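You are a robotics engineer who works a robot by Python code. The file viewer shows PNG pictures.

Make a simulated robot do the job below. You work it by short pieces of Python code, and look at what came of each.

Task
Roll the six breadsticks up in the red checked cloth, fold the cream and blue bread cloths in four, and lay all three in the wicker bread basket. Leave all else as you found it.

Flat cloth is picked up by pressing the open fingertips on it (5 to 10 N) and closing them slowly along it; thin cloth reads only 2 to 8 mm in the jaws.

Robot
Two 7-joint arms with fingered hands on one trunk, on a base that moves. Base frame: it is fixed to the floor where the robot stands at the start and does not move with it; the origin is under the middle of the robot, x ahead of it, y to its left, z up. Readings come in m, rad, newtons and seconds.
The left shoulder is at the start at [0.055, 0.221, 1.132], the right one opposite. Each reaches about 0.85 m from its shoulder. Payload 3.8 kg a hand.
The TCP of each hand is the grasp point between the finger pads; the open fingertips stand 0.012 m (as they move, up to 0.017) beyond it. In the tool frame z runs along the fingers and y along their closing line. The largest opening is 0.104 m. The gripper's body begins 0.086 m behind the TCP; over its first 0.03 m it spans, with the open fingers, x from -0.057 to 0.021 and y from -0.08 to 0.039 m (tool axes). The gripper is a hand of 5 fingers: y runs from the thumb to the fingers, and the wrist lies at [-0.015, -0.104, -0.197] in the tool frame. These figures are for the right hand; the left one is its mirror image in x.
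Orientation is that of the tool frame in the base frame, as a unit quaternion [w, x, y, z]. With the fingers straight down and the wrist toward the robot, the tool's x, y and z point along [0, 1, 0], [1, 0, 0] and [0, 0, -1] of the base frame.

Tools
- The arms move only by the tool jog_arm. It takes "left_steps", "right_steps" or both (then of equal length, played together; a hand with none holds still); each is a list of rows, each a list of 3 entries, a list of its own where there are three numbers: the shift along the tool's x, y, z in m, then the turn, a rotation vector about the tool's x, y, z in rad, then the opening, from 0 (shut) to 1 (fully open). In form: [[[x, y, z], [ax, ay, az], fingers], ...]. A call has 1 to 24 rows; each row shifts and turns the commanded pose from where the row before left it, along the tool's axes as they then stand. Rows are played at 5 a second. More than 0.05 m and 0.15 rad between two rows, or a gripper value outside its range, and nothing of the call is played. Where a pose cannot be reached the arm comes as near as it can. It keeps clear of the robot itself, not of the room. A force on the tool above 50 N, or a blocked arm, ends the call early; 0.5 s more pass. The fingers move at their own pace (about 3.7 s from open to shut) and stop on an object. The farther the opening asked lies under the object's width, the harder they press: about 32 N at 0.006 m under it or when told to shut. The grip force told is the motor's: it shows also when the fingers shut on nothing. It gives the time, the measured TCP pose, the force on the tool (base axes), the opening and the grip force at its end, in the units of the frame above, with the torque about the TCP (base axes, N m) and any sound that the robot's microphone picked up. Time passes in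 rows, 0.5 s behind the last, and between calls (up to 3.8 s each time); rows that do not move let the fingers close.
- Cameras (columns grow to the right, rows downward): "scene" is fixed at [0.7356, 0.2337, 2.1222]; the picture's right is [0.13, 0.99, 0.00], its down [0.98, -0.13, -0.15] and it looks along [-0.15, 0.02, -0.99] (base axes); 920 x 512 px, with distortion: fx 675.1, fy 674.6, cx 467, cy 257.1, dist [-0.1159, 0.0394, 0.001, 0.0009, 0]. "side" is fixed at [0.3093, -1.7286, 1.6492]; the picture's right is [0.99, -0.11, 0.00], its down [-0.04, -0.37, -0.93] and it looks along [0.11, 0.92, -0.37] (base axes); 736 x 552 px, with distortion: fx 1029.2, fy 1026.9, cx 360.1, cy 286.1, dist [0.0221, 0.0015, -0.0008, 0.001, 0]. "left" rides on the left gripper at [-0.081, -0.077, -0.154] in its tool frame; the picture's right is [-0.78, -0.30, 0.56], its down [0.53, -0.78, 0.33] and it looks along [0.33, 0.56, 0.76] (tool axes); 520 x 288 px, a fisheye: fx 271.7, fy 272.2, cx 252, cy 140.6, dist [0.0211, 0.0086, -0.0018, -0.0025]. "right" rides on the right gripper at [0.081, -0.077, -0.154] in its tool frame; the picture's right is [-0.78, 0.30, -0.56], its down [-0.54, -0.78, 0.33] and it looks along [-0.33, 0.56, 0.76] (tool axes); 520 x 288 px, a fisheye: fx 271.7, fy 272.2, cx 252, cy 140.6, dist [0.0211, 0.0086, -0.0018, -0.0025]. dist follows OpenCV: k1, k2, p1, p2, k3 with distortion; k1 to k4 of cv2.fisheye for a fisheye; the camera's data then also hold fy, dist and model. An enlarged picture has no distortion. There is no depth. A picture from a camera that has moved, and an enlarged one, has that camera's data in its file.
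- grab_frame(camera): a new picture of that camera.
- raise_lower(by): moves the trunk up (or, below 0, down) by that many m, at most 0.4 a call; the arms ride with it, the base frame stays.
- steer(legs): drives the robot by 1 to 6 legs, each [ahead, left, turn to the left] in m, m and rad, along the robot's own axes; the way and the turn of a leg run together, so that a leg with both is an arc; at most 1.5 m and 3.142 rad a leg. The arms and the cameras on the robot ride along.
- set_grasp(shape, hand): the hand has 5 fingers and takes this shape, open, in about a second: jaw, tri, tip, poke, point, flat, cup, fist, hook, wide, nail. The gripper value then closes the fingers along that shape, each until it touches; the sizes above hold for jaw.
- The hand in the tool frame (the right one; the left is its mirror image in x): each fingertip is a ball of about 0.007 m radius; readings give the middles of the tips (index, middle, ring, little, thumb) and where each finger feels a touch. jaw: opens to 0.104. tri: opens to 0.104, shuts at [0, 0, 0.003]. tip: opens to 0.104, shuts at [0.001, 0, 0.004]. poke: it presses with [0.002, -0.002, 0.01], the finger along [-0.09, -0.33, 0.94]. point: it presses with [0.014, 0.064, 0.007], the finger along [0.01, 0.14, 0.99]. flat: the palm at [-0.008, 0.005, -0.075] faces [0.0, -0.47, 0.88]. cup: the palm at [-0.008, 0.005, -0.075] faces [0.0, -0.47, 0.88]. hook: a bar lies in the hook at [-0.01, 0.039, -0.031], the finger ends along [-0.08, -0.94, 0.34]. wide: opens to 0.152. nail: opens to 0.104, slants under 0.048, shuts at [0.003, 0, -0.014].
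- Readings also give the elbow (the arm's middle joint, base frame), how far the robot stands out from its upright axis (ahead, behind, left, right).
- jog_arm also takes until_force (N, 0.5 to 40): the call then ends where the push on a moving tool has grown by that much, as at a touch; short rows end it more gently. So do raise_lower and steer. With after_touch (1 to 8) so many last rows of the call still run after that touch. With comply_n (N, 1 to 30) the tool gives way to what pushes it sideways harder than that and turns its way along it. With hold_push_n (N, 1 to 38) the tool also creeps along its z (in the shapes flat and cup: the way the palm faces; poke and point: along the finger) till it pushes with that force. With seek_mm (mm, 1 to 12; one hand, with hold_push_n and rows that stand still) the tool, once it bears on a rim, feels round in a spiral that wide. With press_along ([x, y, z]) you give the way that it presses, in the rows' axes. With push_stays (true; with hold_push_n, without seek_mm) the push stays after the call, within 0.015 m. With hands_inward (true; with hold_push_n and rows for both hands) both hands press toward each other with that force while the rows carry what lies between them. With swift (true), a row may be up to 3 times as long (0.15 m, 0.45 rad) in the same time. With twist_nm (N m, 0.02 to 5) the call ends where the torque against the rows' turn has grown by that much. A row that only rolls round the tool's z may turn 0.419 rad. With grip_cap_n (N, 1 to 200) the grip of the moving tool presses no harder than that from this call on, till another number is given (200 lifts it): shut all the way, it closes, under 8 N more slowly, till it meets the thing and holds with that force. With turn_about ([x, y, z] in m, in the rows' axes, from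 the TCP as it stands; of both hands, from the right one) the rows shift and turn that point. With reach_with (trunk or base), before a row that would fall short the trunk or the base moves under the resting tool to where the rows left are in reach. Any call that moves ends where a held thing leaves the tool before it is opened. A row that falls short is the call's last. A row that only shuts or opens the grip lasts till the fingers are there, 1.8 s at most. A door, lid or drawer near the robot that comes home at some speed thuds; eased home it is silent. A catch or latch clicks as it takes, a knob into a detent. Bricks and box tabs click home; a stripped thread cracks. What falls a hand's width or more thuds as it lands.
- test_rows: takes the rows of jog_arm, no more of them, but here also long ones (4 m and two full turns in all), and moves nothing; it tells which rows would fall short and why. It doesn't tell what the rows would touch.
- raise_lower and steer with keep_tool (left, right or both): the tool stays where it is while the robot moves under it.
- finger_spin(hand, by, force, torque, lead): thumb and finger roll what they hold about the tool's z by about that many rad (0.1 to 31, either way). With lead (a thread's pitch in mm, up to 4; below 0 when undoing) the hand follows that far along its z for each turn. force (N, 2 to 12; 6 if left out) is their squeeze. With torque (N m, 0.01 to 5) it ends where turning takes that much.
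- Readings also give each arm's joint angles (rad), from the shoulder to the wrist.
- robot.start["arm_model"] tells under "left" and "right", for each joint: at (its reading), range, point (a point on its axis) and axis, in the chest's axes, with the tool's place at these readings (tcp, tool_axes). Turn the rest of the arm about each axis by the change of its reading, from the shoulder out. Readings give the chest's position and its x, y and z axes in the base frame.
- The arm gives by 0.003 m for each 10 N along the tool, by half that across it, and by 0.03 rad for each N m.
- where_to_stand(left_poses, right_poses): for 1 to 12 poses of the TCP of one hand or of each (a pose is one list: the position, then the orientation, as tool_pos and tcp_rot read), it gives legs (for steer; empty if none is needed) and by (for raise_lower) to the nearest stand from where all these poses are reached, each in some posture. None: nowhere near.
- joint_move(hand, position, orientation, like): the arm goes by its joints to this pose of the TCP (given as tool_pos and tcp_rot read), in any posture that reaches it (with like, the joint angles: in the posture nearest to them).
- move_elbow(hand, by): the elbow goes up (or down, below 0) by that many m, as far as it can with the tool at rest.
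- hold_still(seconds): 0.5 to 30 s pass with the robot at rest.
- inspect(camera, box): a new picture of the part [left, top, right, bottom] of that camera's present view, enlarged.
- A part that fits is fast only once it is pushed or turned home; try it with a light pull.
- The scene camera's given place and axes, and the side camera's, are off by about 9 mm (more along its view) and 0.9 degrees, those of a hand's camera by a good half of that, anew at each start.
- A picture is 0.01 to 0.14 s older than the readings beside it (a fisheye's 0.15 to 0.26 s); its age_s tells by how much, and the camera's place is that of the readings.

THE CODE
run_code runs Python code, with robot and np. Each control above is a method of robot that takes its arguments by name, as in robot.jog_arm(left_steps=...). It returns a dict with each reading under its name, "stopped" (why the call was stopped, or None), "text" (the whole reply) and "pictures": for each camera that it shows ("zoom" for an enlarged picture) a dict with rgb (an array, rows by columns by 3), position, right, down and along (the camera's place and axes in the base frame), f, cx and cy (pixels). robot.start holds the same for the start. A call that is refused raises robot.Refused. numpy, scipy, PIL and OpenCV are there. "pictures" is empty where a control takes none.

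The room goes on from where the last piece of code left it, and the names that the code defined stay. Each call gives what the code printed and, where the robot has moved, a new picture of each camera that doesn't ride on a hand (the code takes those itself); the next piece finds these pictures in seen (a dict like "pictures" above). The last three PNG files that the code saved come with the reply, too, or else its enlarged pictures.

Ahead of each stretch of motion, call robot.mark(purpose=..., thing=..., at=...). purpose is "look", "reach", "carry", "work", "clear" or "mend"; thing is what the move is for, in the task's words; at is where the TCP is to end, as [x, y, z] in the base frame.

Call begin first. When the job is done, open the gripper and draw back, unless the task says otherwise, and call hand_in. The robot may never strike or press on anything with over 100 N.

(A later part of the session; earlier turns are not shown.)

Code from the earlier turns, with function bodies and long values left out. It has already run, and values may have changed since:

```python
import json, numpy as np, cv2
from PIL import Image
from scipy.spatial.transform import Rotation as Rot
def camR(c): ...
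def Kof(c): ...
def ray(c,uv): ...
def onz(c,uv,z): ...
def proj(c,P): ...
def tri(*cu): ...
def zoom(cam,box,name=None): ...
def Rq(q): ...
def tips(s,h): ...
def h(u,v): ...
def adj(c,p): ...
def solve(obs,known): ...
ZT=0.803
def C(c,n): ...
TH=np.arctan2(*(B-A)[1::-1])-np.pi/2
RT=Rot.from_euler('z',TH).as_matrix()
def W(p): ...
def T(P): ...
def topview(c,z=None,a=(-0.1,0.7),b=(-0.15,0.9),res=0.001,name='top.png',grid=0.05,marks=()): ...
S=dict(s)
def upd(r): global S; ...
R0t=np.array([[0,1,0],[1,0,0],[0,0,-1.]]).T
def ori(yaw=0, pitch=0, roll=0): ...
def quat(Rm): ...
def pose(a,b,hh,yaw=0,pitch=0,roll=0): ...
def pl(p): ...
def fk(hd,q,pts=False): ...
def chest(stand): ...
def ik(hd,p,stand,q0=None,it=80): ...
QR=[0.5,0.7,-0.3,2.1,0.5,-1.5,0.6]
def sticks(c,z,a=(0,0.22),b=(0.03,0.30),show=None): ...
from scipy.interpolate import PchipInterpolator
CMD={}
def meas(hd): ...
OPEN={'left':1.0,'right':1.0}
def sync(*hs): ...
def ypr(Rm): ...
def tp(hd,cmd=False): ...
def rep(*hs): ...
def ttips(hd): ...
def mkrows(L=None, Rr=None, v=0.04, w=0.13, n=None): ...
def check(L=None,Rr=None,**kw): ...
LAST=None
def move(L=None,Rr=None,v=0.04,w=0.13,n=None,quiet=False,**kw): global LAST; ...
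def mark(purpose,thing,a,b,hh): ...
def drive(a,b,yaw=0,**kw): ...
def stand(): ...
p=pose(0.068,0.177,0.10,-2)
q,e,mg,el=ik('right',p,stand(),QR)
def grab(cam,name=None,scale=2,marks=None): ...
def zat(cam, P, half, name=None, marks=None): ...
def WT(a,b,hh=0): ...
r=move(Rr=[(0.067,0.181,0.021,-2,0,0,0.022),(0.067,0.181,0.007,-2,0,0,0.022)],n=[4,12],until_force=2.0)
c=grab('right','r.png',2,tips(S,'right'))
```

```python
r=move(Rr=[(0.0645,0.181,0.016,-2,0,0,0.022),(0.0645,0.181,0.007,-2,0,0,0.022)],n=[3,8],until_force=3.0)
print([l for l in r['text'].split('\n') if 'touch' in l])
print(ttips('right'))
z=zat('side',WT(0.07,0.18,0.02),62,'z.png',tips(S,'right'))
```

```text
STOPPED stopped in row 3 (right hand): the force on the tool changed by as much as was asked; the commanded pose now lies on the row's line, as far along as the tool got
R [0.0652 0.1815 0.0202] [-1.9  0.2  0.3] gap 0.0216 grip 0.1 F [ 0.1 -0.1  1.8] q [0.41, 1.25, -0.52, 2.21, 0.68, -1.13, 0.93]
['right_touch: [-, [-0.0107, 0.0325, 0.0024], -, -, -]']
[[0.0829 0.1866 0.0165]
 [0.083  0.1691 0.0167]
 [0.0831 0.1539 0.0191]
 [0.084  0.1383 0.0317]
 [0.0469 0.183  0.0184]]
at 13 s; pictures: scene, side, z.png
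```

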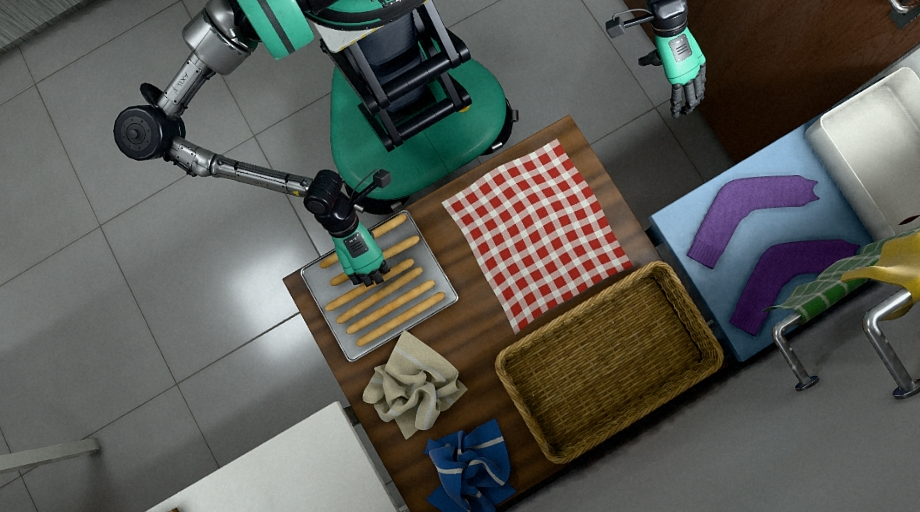

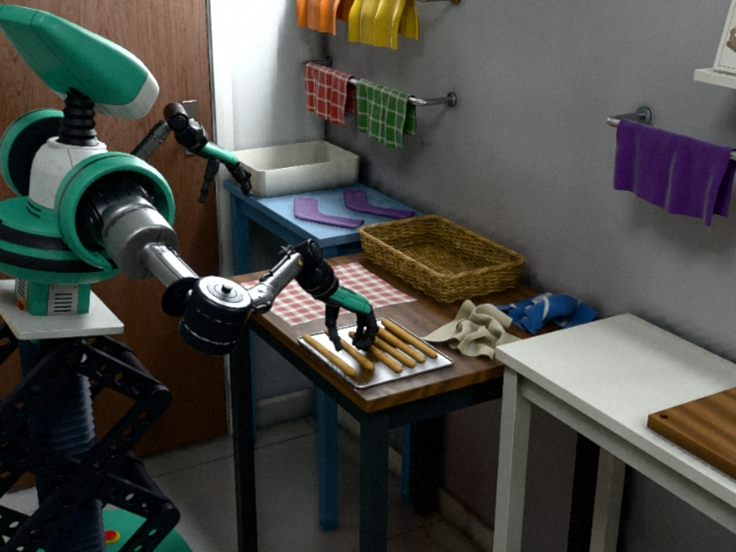

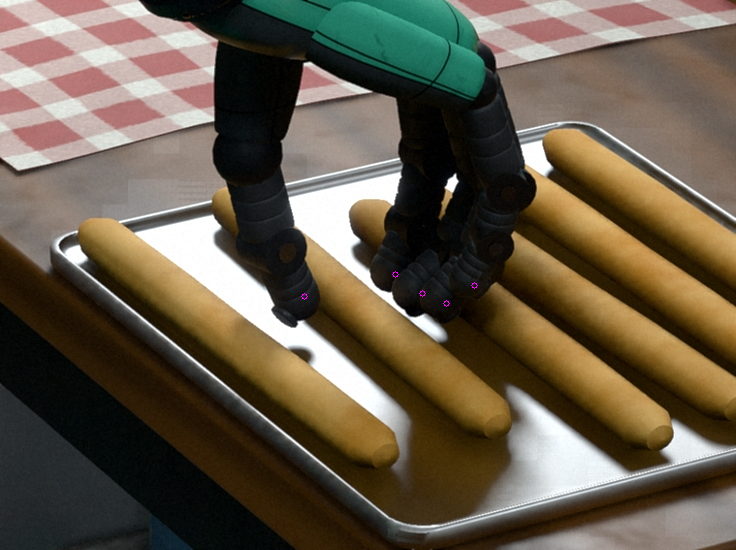

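```python
r=move(Rr=[(0.058,0.181,0.0205,-2,0,0,0.022),(0.057,0.181,0.009,-2,0,0,0.022)],n=[3,9],until_force=3.0)
print([l for l in r['text'].split('\n') if 'touch' in l])
print(ttips('right'))
z=zat('side',WT(0.07,0.18,0.02),62,'z.png',tips(S,'right'))
```

```text
STOPPED stopped in row 12 (right hand): the force on the tool changed by as much as was asked; the commanded pose now lies on the row's line, as far along as the tool got
R [0.0573 0.1809 0.0148] [-1.9 -0.2  0.1] gap 0.0221 grip 0.0 F [ 0.1 -0.1  1.3] q [0.38, 1.28, -0.52, 2.24, 0.65, -1.11, 0.97]
['right_touch: [-, -, -, -, [0.0045, -0.0227, 0.0122]]']
[[0.075  0.186  0.0112]
 [0.0758 0.1692 0.011 ]
 [0.0751 0.1533 0.0139]
 [0.076  0.1377 0.0266]
 [0.0389 0.1824 0.0128]]
at 16 s; pictures: scene, side, z.png
```

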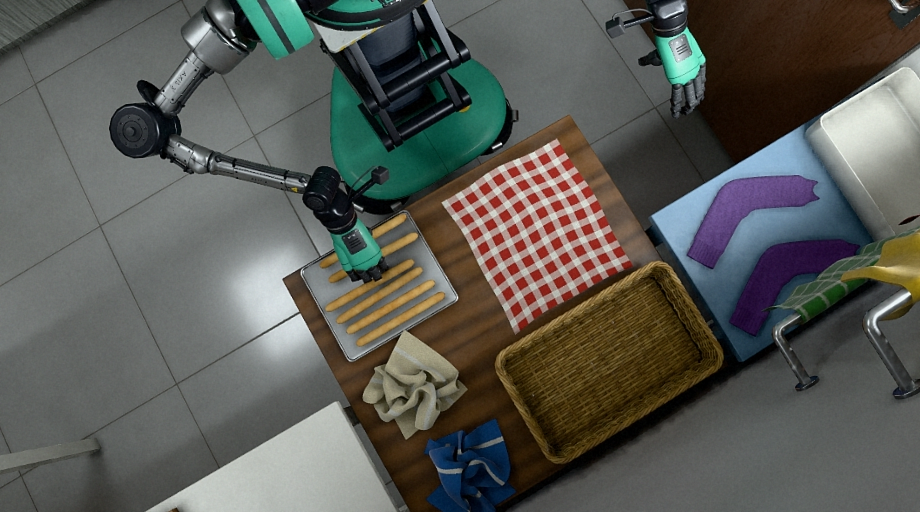

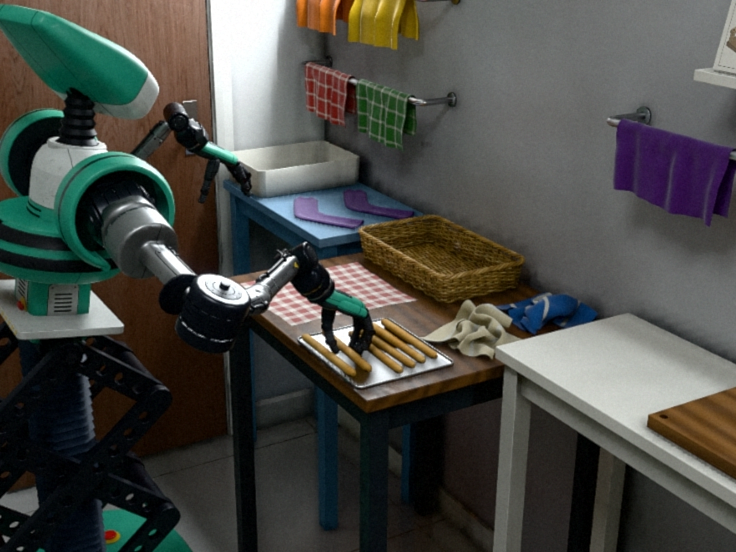

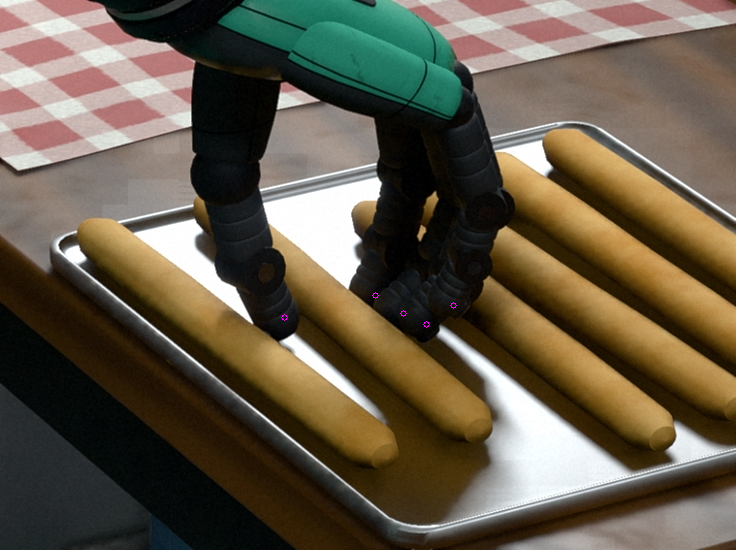

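```python
r=move(Rr=[(0.0573,0.181,0.0155,-2,0,0,0.0)],n=[5],grip_cap_n=6)
print([l for l in r['text'].split('\n') if 'touch' in l])
if S['right_finger_gap']>0.011:
    mark('carry','breadstick',0.157,0.49,0.016)
    r=move(Rr=[(0.06,0.185,0.05,-2,0,0),(0.10,0.32,0.075,-1,0,0),(0.157,0.49,0.04,0,0,0)],n=[3,3,5])
    print([l for l in r['text'].split('\n') if 'touch' in l])
c=grab('right','r.png',2,tips(S,'right'))
z=zat('scene',WT(0.17,0.49,0.0),170)
topview(z,ZT+0.036,(-0.02,0.37),(0.3,0.7),0.0005)
print(sticks(z,ZT+0.036,(0.1,0.2),(0.36,0.62)))
```

```text
R [0.0573 0.1809 0.0151] [-2.4  0.  -0.2] gap 0.0117 grip 6.2 F [0.1 0.4 0.7] q [0.38, 1.28, -0.52, 2.24, 0.64, -1.12, 0.97]
['right_touch: [[0.0059, 0.01, 0.0036], [-0.0111, 0.0078, 0.0041], [-0.0277, 0.007, 0.0019], -, [-0.0002, -0.0108, 0.0052]]']
R [0.158  0.489  0.0387] [-0.2  0.3 -0.2] gap 0.0117 grip 6.5 F [-0.1 -0.1 -0.3] q [1.02, 0.18, -1.0, 1.58, 0.28, -1.56, 0.99]
['right_touch: [[0.0062, 0.0095, 0.004], [-0.0097, 0.0098, 0.004], [-0.0264, 0.0077, 0.0037], -, [-0.0007, -0.01, 0.0039]]']
[]
at 21 s; pictures: scene, side, r.png, top.png
```

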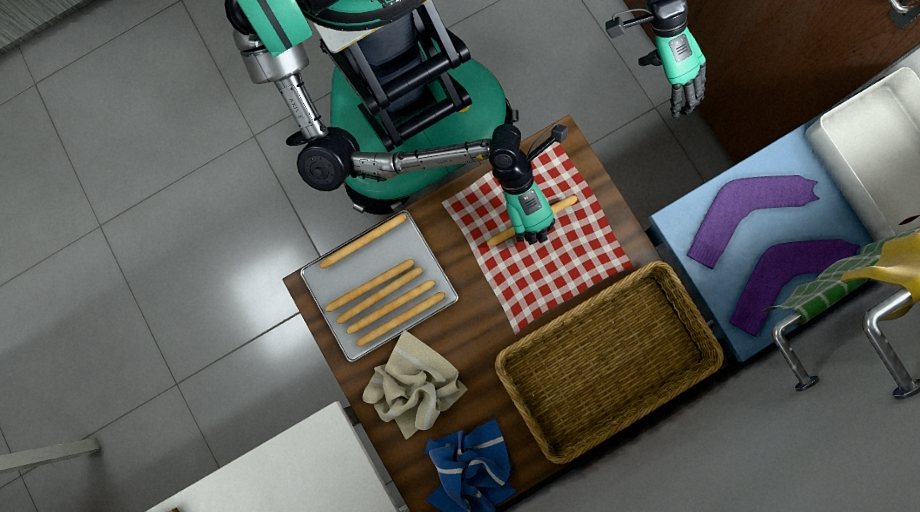

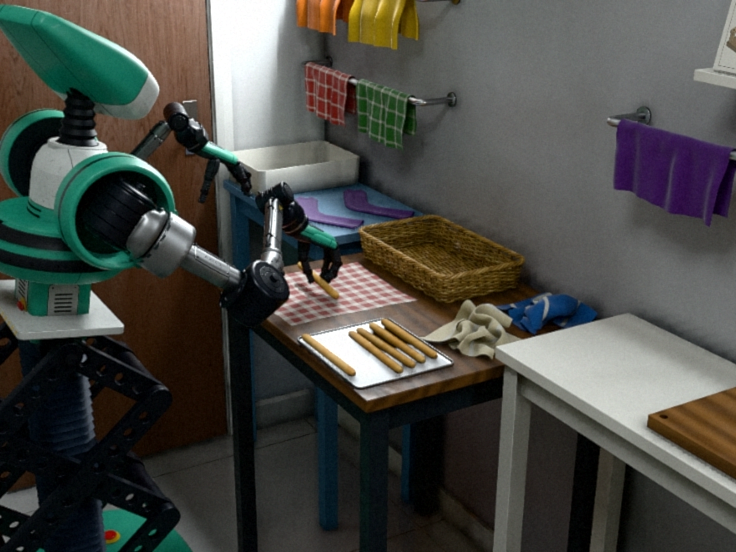

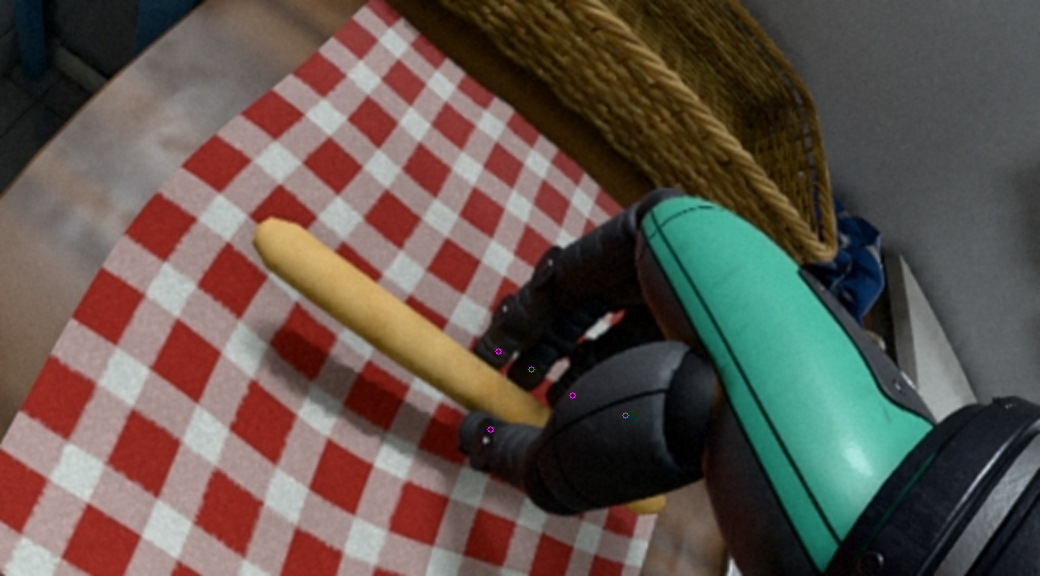

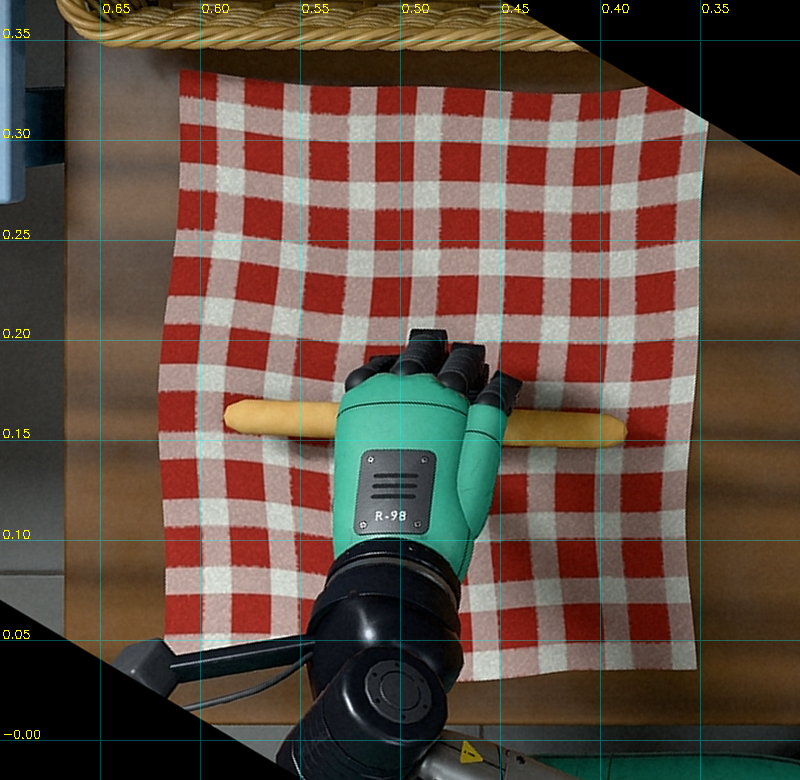

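```python
def touch(): print([l for l in LAST['text'].split('\n') if '_touch' in l])
r=move(Rr=[(0.157,0.494,0.02,2.5,0,0),(0.157,0.494,0.0145,2.5,0,0)],n=[3,4],until_force=3);touch()
mark('clear','breadstick',0.157,0.494,0.05)
p=tp('right',1)
r=move(Rr=[(*p[:3],2.5,0,0,0.026),(0.157,0.49,0.05,2.5,0,0,0.026)],n=[3,3],quiet=True)
mark('reach','breadstick',0.09,0.15,0.045)
r=move(Rr=[(0.12,0.33,0.07,1,0,0,0.026),(0.09,0.15,0.045,0,0,0,0.026)],v=0.045)
z=zat('scene',WT(0.12,0.33,0.0),200)
topview(z,ZT+0.011,(-0.02,0.37),(0.0,0.7),0.0007)
def stickends(z,hh,a,b,thr=1500):
    res=0.0005
    im=topview(z,ZT+hh,a,b,res,None,0).astype(float)
    m=((im[...,1]-im[...,2]>32)&(im[...,0]>115)&(im[...,1]>0.6*im[...,0])).astype('u1')
    m=cv2.morphologyEx(m,cv2.MORPH_OPEN,np.ones((9,15),'u1'))
    n,lab=cv2.connectedComponents(m);out=[]
    for i in range(1,n):
        yy,xx=np.nonzero(lab==i)
        if len(yy)<thr: continue
        P=np.c_[a[1]-yy*res,b[1]-xx*res];k=np.polyfit(P[:,1],P[:,0],1);b0,b1=P[:,1].min(),P[:,1].max()
        out.append((np.polyval(k,(b0+b1)/2),(b0+b1)/2,-np.degrees(np.arctan(k[0])),b0,b1,len(yy)*res*res/(b1-b0)))
    return np.array(sorted(out))
print(stickends(z,0.011,(0,0.22),(0.03,0.64)))
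```

```text
R [0.1584 0.4929 0.0138] [ 2.   0.3 -0.3] gap 0.0117 grip 6.2 F [ 0.5 -0.   1.9] q [1.0, 0.19, -1.04, 1.55, 0.28, -1.48, 0.98]
['right_touch: [[0.006, 0.0095, 0.0039], [-0.0097, 0.0098, 0.0038], [-0.027, 0.0081, 0.0031], -, [0.0003, -0.0092, 0.0033]]']
R [0.0893 0.1495 0.0452] [-0.   0.2 -0.1] gap 0.0242 grip 0.1 F [-0.1  0.1 -0.1] q [0.46, 1.29, -0.47, 2.12, 0.83, -1.09, 0.77]
[[ 0.017   0.2185  0.4689  0.159   0.278   0.0164]
 [ 0.0701  0.2233 -1.1259  0.1655  0.281   0.0155]
 [ 0.1286  0.1985  2.6147  0.144   0.253   0.0138]
 [ 0.1321  0.0912 -0.1355  0.0555  0.127   0.0136]
 [ 0.1608  0.1625 -0.1696  0.0635  0.2615  0.015 ]
 [ 0.1618  0.4922 -2.2893  0.3935  0.591   0.017 ]
 [ 0.1918  0.1673 -0.1735  0.0685  0.266   0.0157]]
at 28 s; pictures: scene, side, top.png
```

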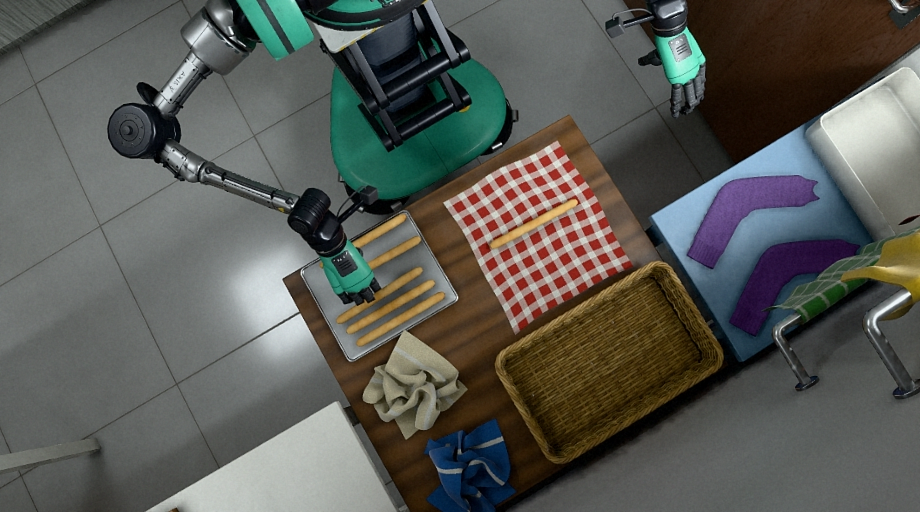

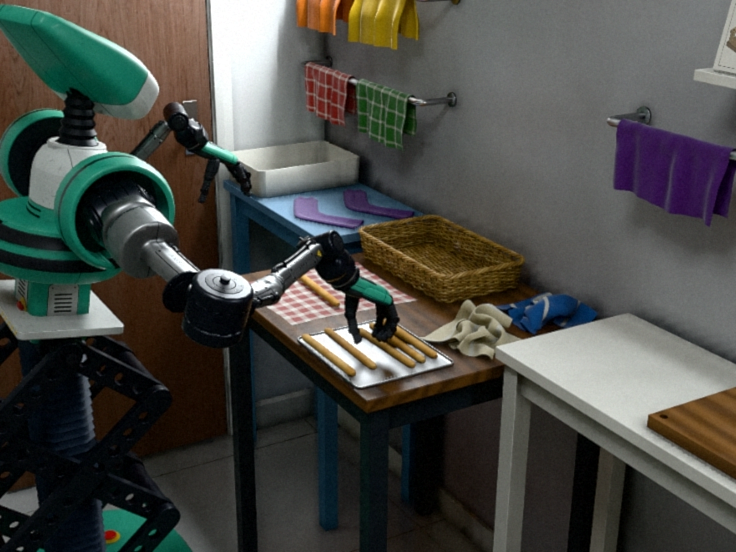

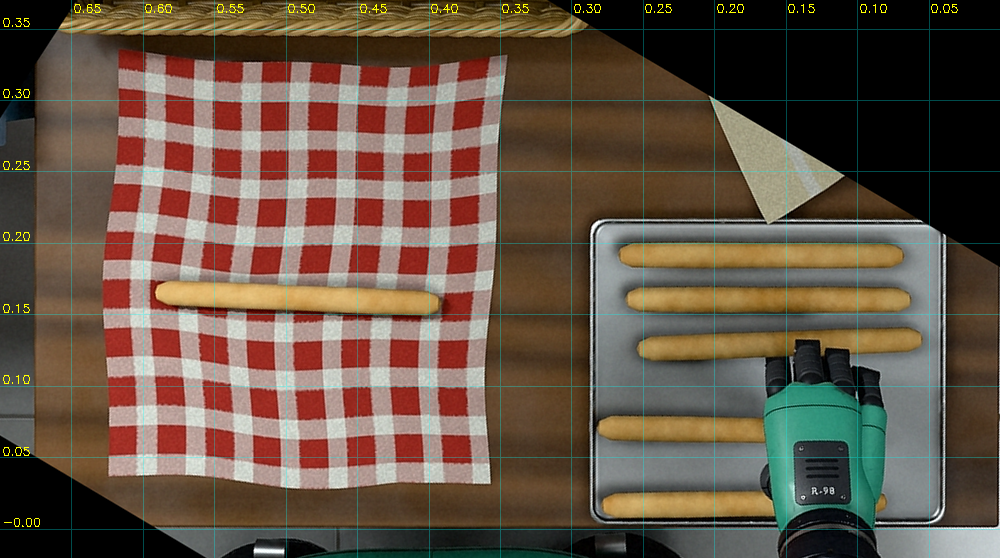

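```python
c=grab('right','r.png',2,tips(S,'right'))
z=zat('side',WT(0.10,0.25,0.02),100,'z.png',tips(S,'right'))
print(stickends(c,0.011,(0,0.22),(0.03,0.3)))
print(LAST['text'])
```

```text
[[ 0.0194  0.2092  1.3711  0.1425  0.276   0.0144]
 [ 0.0906  0.1915 -1.4529  0.124   0.259   0.0123]
 [ 0.1304  0.201   1.758   0.1515  0.2505  0.0119]
 [ 0.1632  0.2    -0.7357  0.1415  0.2585  0.0128]
 [ 0.194   0.1985 -1.3593  0.1335  0.2635  0.0141]]
time_s: 28.0
left_tool_pos: [0.2753, 0.6437, 0.957]
left_tcp_rot: [-0.002, 0.542, 0.84, 0.001]
left_contact_force: [0.2, 0.1, -0.1]
left_ft_torque: [-0.01, 0.02, 0.0]
left_finger_gap: 0.1037
left_finger_force: 0.1
left_shape: jaw
left_fingertips: [[-0.0057, 0.058, 0.0037], [0.0117, 0.0591, 0.0035], [0.0286, 0.0602, 0.0001], [0.0426, 0.0569, -0.0183], [0.0, -0.0587, 0.0019]]
left_joint angles: [0.454, 0.728, 0.166, 2.114, 0.744, -1.733, 0.248]
left_elbow: [-0.0678, 0.5719, 0.9351]
right_tool_pos: [0.5399, 0.0457, 0.8482]
right_tcp_rot: [0.0, 0.552, 0.834, -0.002]
right_contact_force: [-0.1, 0.1, -0.1]
right_ft_torque: [0.0, -0.02, -0.02]
right_finger_gap: 0.0242
right_finger_force: 0.1
right_shape: jaw
right_fingertips: [[0.0057, 0.0196, 0.0051], [-0.0107, 0.0204, 0.0044], [-0.0271, 0.0204, 0.0002], [-0.0431, 0.0215, -0.0124], [0.0004, -0.0212, 0.0044]]
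right_joint angles: [0.464, 1.293, -0.469, 2.122, 0.834, -1.093, 0.773]
right_elbow: [0.2681, -0.2831, 1.0512]
right joints allow a turn about the tool's z of: [2.269, -3.491]
trunk travel left (down, up): [-0.212, 0.245]
robot x, y, heading: [-0.0304, 0.1342, 0.416]
stands out: [0.56, 0.35, 0.49, 0.57]
chest position: [-0.0177, 0.1356, 1.1378]
chest axes: [[0.9034, 0.3987, -0.1578], [-0.4038, 0.9149, 0.0001], [0.1444, 0.0636, 0.9875]]
at 28 s; pictures: r.png, z.png
```

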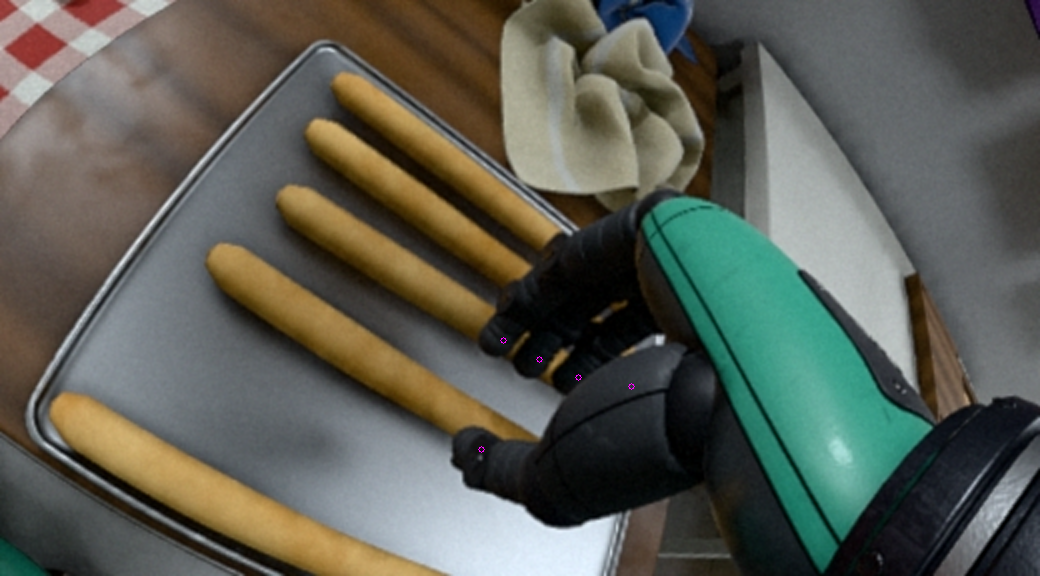

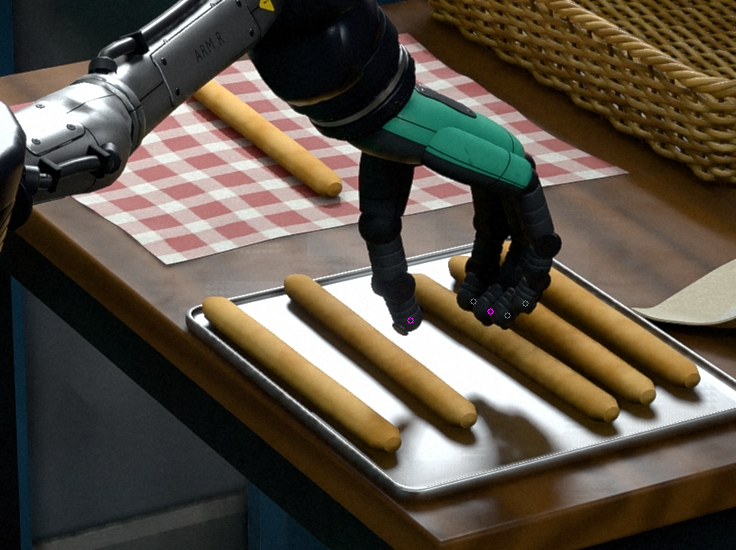

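```python
r=upd(robot.hold_still(seconds=0.5))
c=grab('right','r.png',2,tips(S,'right'))
print(c['age_s'],stickends(c,0.011,(0,0.22),(0.03,0.3)))
z=zat('scene',WT(0.12,0.33,0.0),200)
topview(z,ZT+0.011,(-0.02,0.37),(0.0,0.7),0.0007)
print(stickends(z,0.011,(0,0.22),(0.03,0.64)))
```

```text
0.221 [[ 0.0201  0.2097  1.2784  0.1415  0.278   0.0142]
 [ 0.0703  0.2105 -2.1074  0.1385  0.2825  0.0133]
 [ 0.1315  0.201   1.8016  0.1505  0.2515  0.0115]
 [ 0.1644  0.2005 -0.4951  0.141   0.26    0.012 ]
 [ 0.1952  0.1985 -1.1964  0.132   0.265   0.0135]]
[[ 0.017   0.2185  0.4859  0.159   0.278   0.0164]
 [ 0.0681  0.2243 -1.0453  0.165   0.2835  0.0156]
 [ 0.1286  0.1983  2.6493  0.1435  0.253   0.0138]
 [ 0.1321  0.091  -0.1269  0.0555  0.1265  0.0137]
 [ 0.1608  0.1625 -0.18    0.0635  0.2615  0.0149]
 [ 0.1618  0.4922 -2.3213  0.3935  0.591   0.017 ]
 [ 0.1917  0.1673 -0.1772  0.0685  0.266   0.0157]]
at 28 s; pictures: scene, side, r.png, top.png
```

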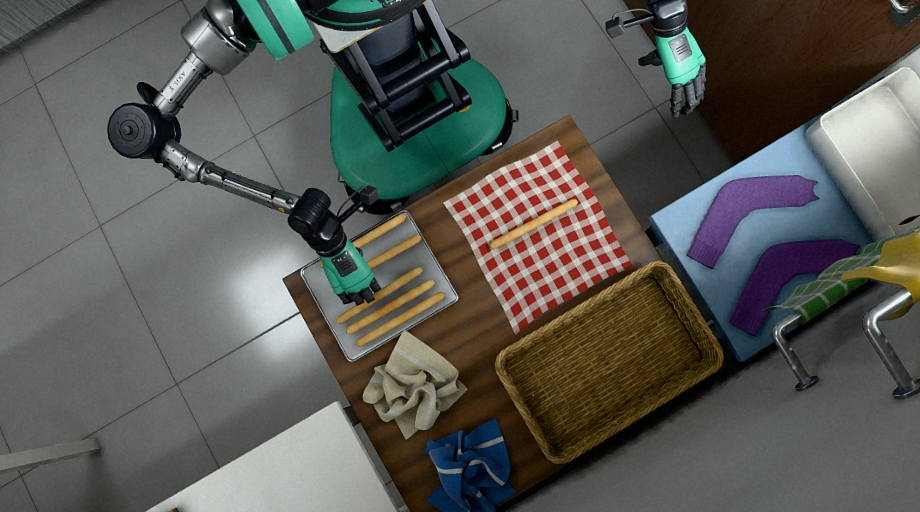

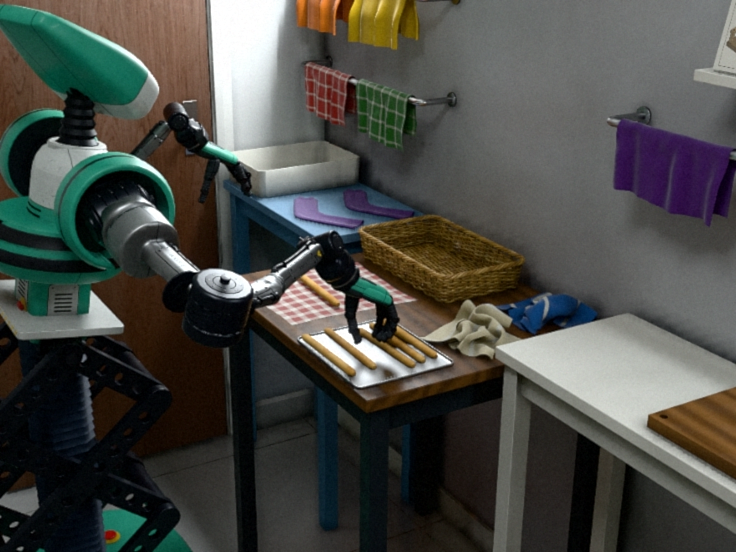

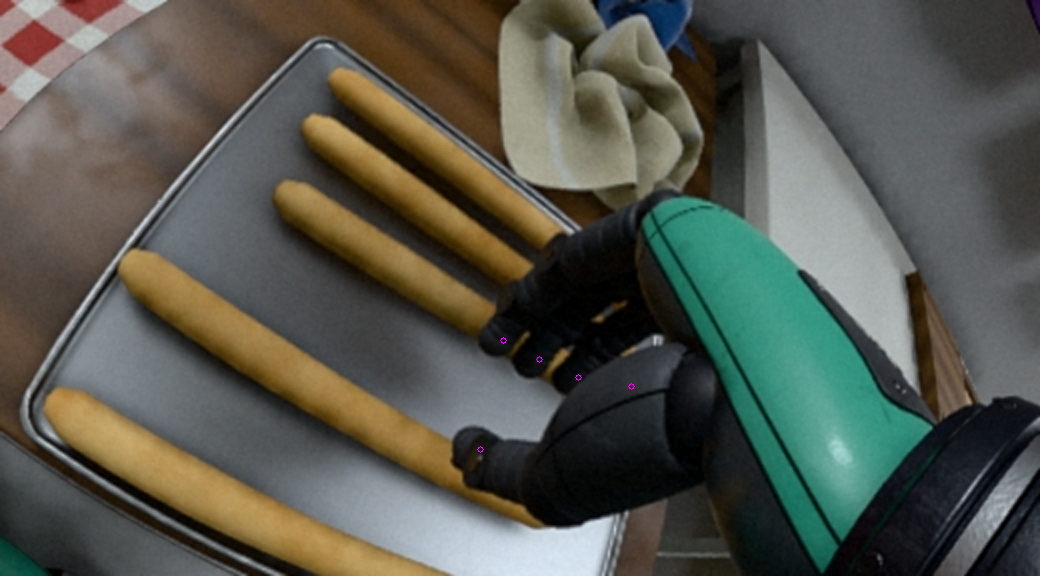

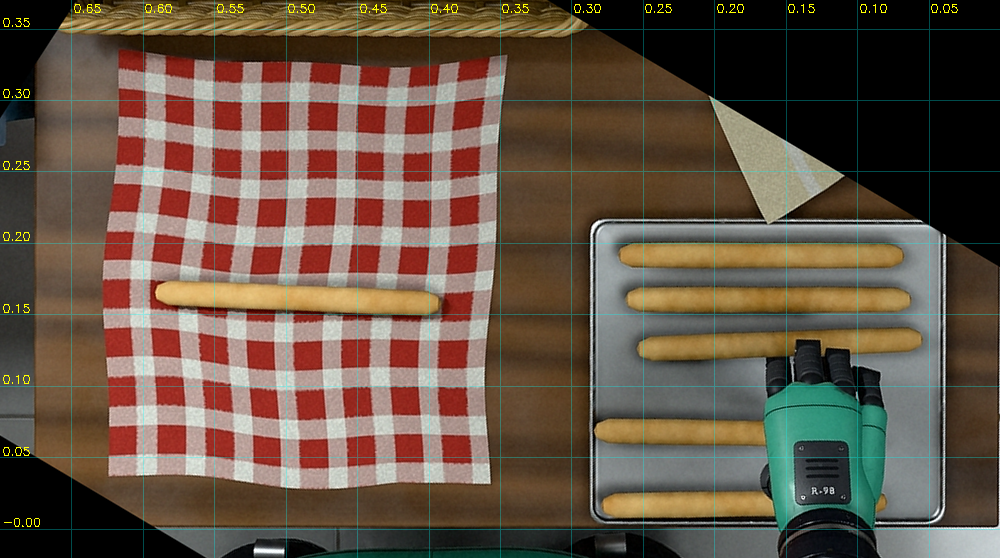

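```python
def grip_stick(yaw=None):
    p=tp('right',1)
    r=move(Rr=[(*p,0.0)],n=[5],grip_cap_n=6);touch()
    return S['right_finger_gap']>0.009
mark('reach','breadstick',0.069,0.187,0.016)
r=move(Rr=[(0.069,0.187,0.034,-1,0,0,0.026),(0.069,0.187,0.0162,-1,0,0,0.026)],n=[3,3]);touch()
if grip_stick():
    mark('carry','breadstick',0.127,0.493,0.018)
    r=move(Rr=[(0.07,0.19,0.045,-1,0,0),(0.095,0.33,0.065,0,0,0),(0.124,0.493,0.035,1,0,0)],n=[3,3,5]);touch()
z=zat('scene',WT(0.14,0.49,0.0),90)
topview(z,ZT+0.02,(0.03,0.25),(0.34,0.65),0.0004)
print(stickends(z,0.011,(0.1,0.22),(0.36,0.64),800));print(stickends(z,0.031,(0.1,0.22),(0.36,0.64),800))
c=grab('right','r.png',2,tips(S,'right'))
```

```text
R [0.0684 0.1862 0.0164] [-1.3  0.2 -0.1] gap 0.0242 grip 0.1 F [0.1 0.1 0.1] q [0.42, 1.21, -0.53, 2.2, 0.65, -1.15, 0.91]
[]
R [0.0686 0.1861 0.0159] [-1.3  0.1 -0.2] gap 0.013 grip 5.9 F [ 0.3 -0.1  0.2] q [0.42, 1.21, -0.53, 2.2, 0.65, -1.15, 0.91]
['right_touch: [[0.0067, 0.0105, 0.0042], [-0.01, 0.009, 0.0039], [-0.0271, 0.0067, 0.0035], -, [-0.0007, -0.0091, 0.0036]]']
R [0.125  0.4924 0.0332] [ 0.9  0.2 -0.3] gap 0.013 grip 5.9 F [-0.1 -0.2 -0.1] q [0.97, 0.21, -1.03, 1.7, 0.25, -1.61, 1.03]
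['right_touch: [[0.007, 0.0098, 0.0039], [-0.0109, 0.0097, 0.003], [-0.0269, 0.0081, 0.0035], -, [-0.0012, -0.0093, 0.003]]']
[[ 0.1183  0.4148  3.3133  0.3935  0.436   0.0114]
 [ 0.1275  0.5667 -1.5787  0.5385  0.595   0.016 ]
 [ 0.1612  0.4385 -4.9779  0.394   0.483   0.0136]
 [ 0.1651  0.547  -0.5569  0.503   0.591   0.0153]]
[[ 0.1217  0.412   3.4342  0.391   0.433   0.0115]
 [ 0.1306  0.5617 -1.5874  0.534   0.5895  0.0159]
 [ 0.1638  0.4353 -4.9896  0.391   0.4795  0.0134]
 [ 0.1677  0.5425 -0.4929  0.499   0.586   0.0149]]
at 35 s; pictures: scene, side, top.png, r.png
```

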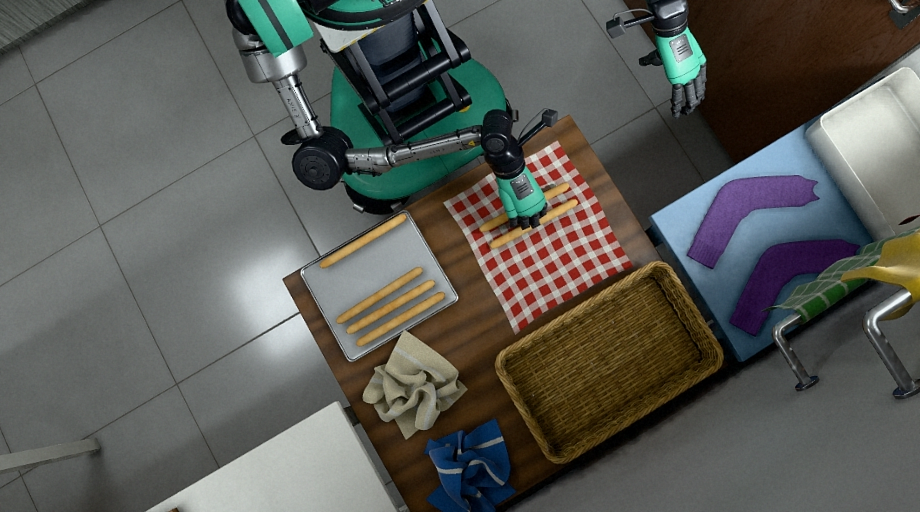

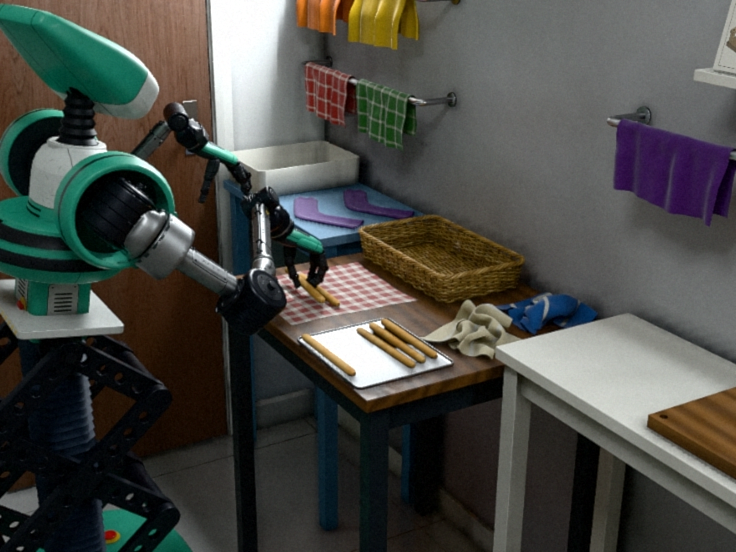

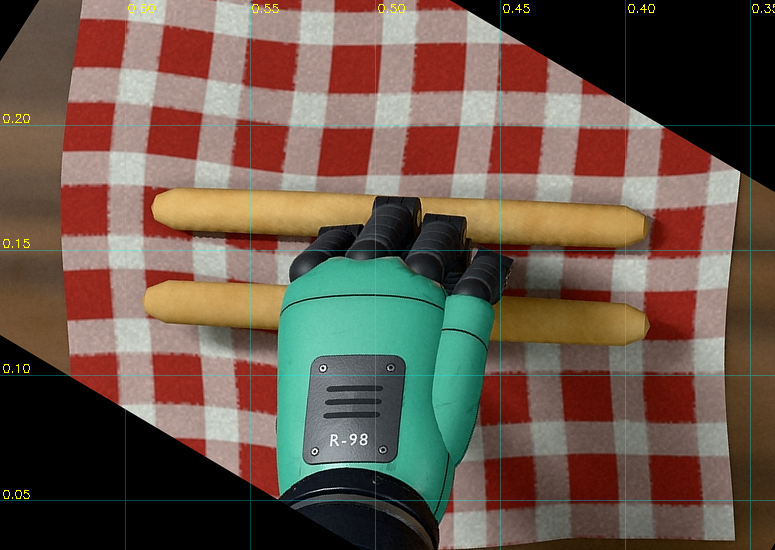

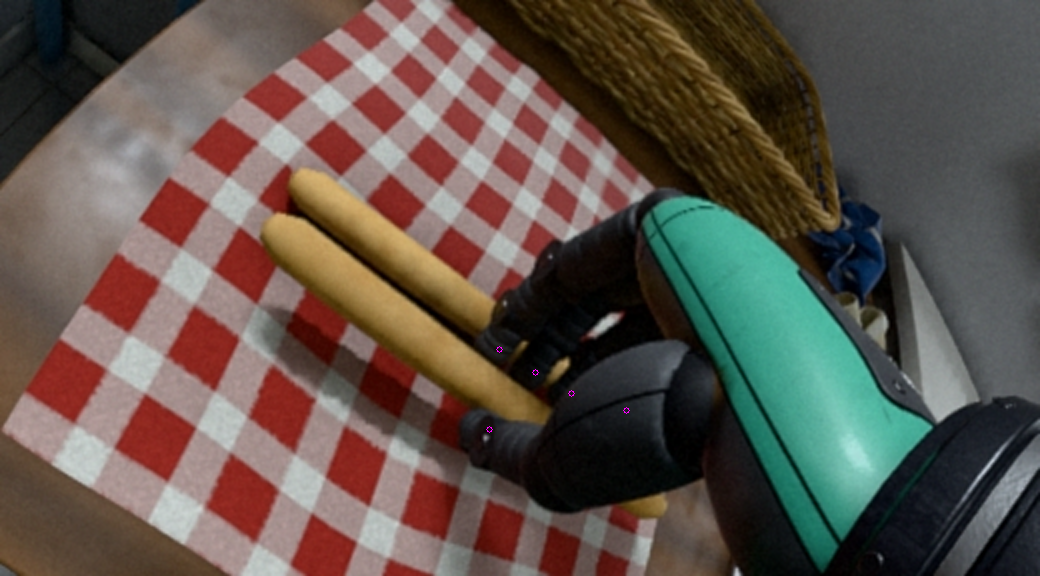

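```python
r=move(Rr=[(0.1252,0.493,0.0205,1.5,0,0)],n=[3]);touch()
mark('clear','breadstick',0.125,0.493,0.05)
r=move(Rr=[(0.1252,0.493,0.0205,1.5,0,0,0.024),(0.125,0.488,0.05,1.5,0,0,0.026)],n=[3,3],quiet=True)
mark('reach','breadstick',0.118,0.158,0.016)
r=move(Rr=[(0.125,0.33,0.065,2,0,0,0.028),(0.124,0.158,0.04,3,0,0,0.028)],v=0.045)
z=zat('scene',WT(0.12,0.33,0.0),200)
topview(z,ZT+0.011,(-0.02,0.37),(0.0,0.7),0.0007)
print(stickends(z,0.011,(0,0.22),(0.03,0.64)))
c=grab('right','r.png',2,tips(S,'right'));print(stickends(c,0.011,(0,0.22),(0.03,0.3)))
```

```text
R [0.1267 0.4922 0.0193] [ 0.9  0.1 -0.2] gap 0.013 grip 5.5 F [-0.2 -0.  -0.2] q [0.95, 0.22, -1.04, 1.69, 0.24, -1.57, 1.03]
['right_touch: [[0.0069, 0.0095, 0.0048], [-0.0116, 0.0098, 0.0037], [-0.0267, 0.0084, 0.004], -, [-0.0011, -0.0094, 0.0028]]']
R [0.1237 0.157  0.0399] [ 2.7 -0.2 -0. ] gap 0.0278 grip 0.1 F [-0.2 -0.2 -0.3] q [0.57, 1.14, -0.52, 1.99, 0.82, -1.13, 0.63]
[[ 0.0171  0.2193  0.8142  0.1605  0.278   0.0166]
 [ 0.1277  0.213   1.7184  0.173   0.253   0.0142]
 [ 0.1277  0.4905 -2.8549  0.392   0.589   0.0168]
 [ 0.1308  0.0735  3.7455  0.0555  0.0915  0.0111]
 [ 0.1605  0.0892 -0.8481  0.0635  0.115   0.0142]
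 [ 0.1616  0.208   1.0458  0.1545  0.2615  0.0135]
 [ 0.1646  0.4922 -1.12    0.3935  0.591   0.0169]
 [ 0.1921  0.1673 -0.1763  0.0685  0.266   0.0148]]
[[ 0.0199  0.2482  5.2938  0.2205  0.276   0.0134]
 [ 0.1297  0.1855 -0.3393  0.12    0.251   0.0113]
 [ 0.1639  0.2115  0.4822  0.164   0.259   0.0119]
 [ 0.1949  0.2097 -0.0622  0.1555  0.264   0.0124]]
at 40 s; pictures: scene, side, top.png, r.png
```

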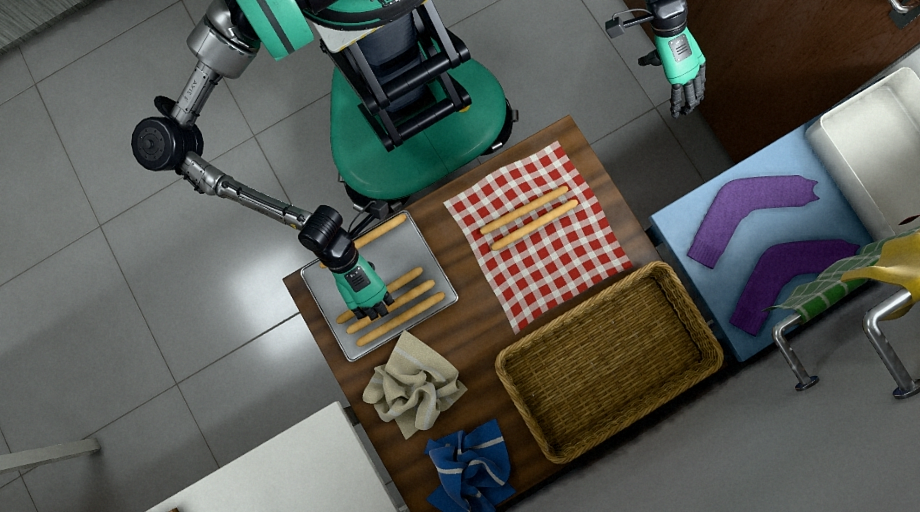

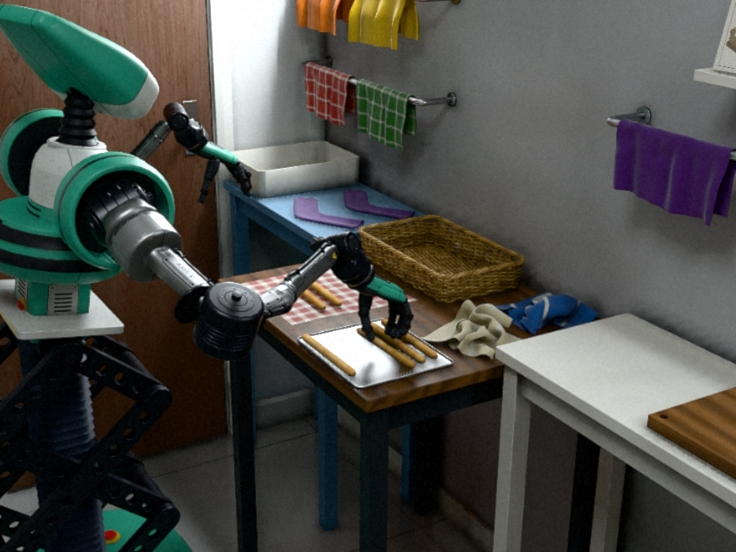

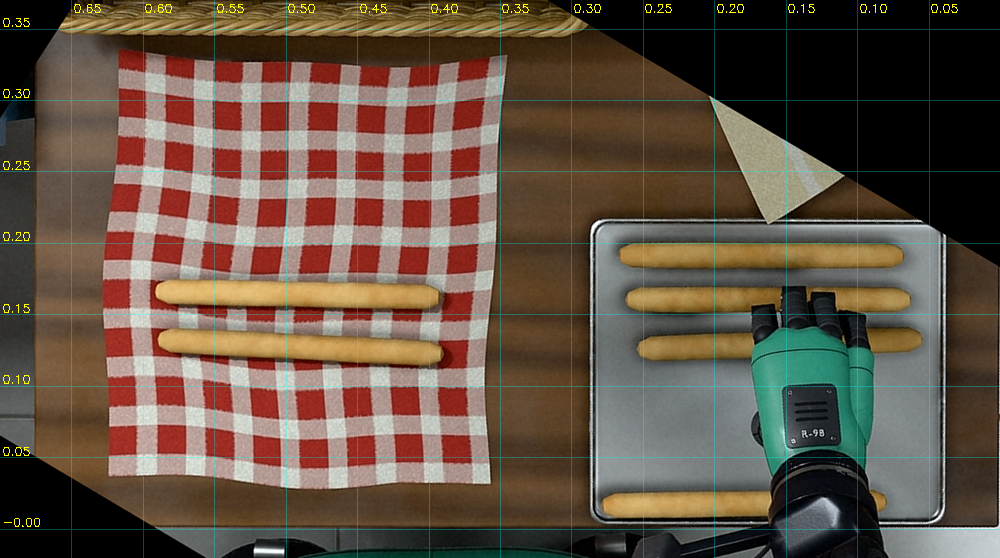

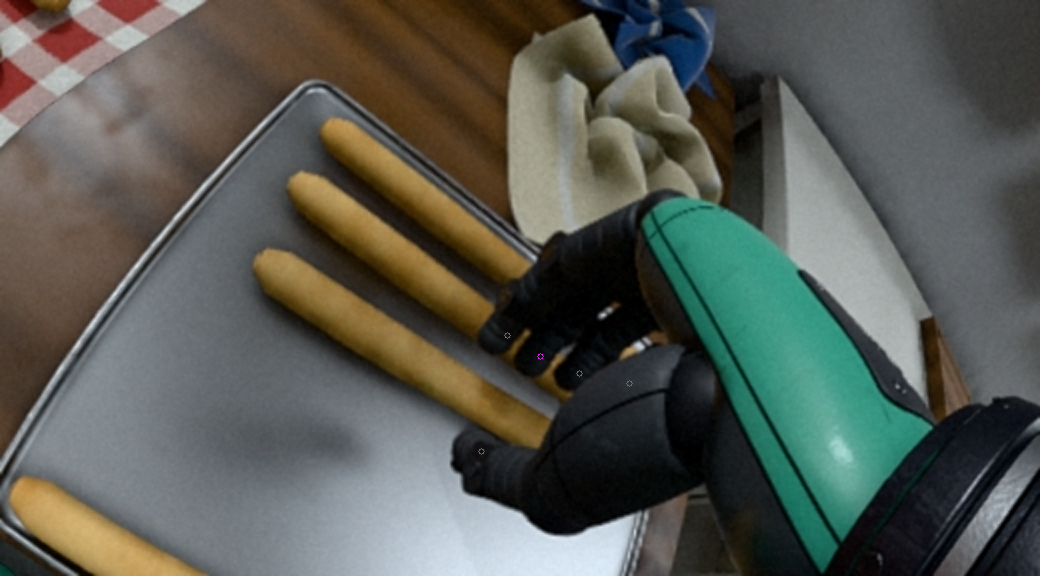

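```python
r=move(Rr=[(0.1245,0.157,0.0235,3,0,0,0.028),(0.117,0.157,0.0205,3,0,0,0.028),(0.112,0.157,0.016,3,0,0,0.028)],n=[3,2,2]);touch()
if grip_stick():
    mark('carry','breadstick',0.145,0.493,0.032)
    r=move(Rr=[(0.112,0.16,0.048,3,0,0),(0.128,0.33,0.07,2,0,0),(0.144,0.493,0.042,2,0,0)],n=[3,3,5]);touch()
z=zat('scene',WT(0.14,0.49,0.0),90)
topview(z,ZT+0.038,(0.03,0.25),(0.34,0.65),0.0004)
c=grab('right','r.png',2,tips(S,'right'))
```

```text
R [0.1115 0.1554 0.0159] [ 2.5  0.2 -0.4] gap 0.0278 grip 0.0 F [-0.   0.2 -0.2] q [0.5, 1.16, -0.52, 2.0, 0.77, -1.07, 0.66]
[]
R [0.1116 0.1557 0.0161] [ 2.5  0.2 -0.4] gap 0.0151 grip 5.9 F [ 0.3  0.1 -0.4] q [0.5, 1.16, -0.52, 2.0, 0.77, -1.08, 0.66]
['right_touch: [[0.0077, 0.0083, 0.0038], [-0.0109, 0.0062, 0.0038], [-0.0272, 0.0048, 0.0026], -, [-0.0003, -0.0116, 0.0033]]']
R [0.1449 0.4923 0.0409] [ 1.9  0.2 -0.3] gap 0.0146 grip 5.7 F [-0.3 -0.2  0. ] q [1.01, 0.2, -1.01, 1.64, 0.29, -1.58, 0.99]
['right_touch: [[0.0073, 0.008, 0.0034], [-0.0108, 0.0071, 0.0035], [-0.0272, 0.0063, 0.0042], -, [-0.0009, -0.0108, 0.0017]]']
at 47 s; pictures: scene, side, top.png, r.png
```

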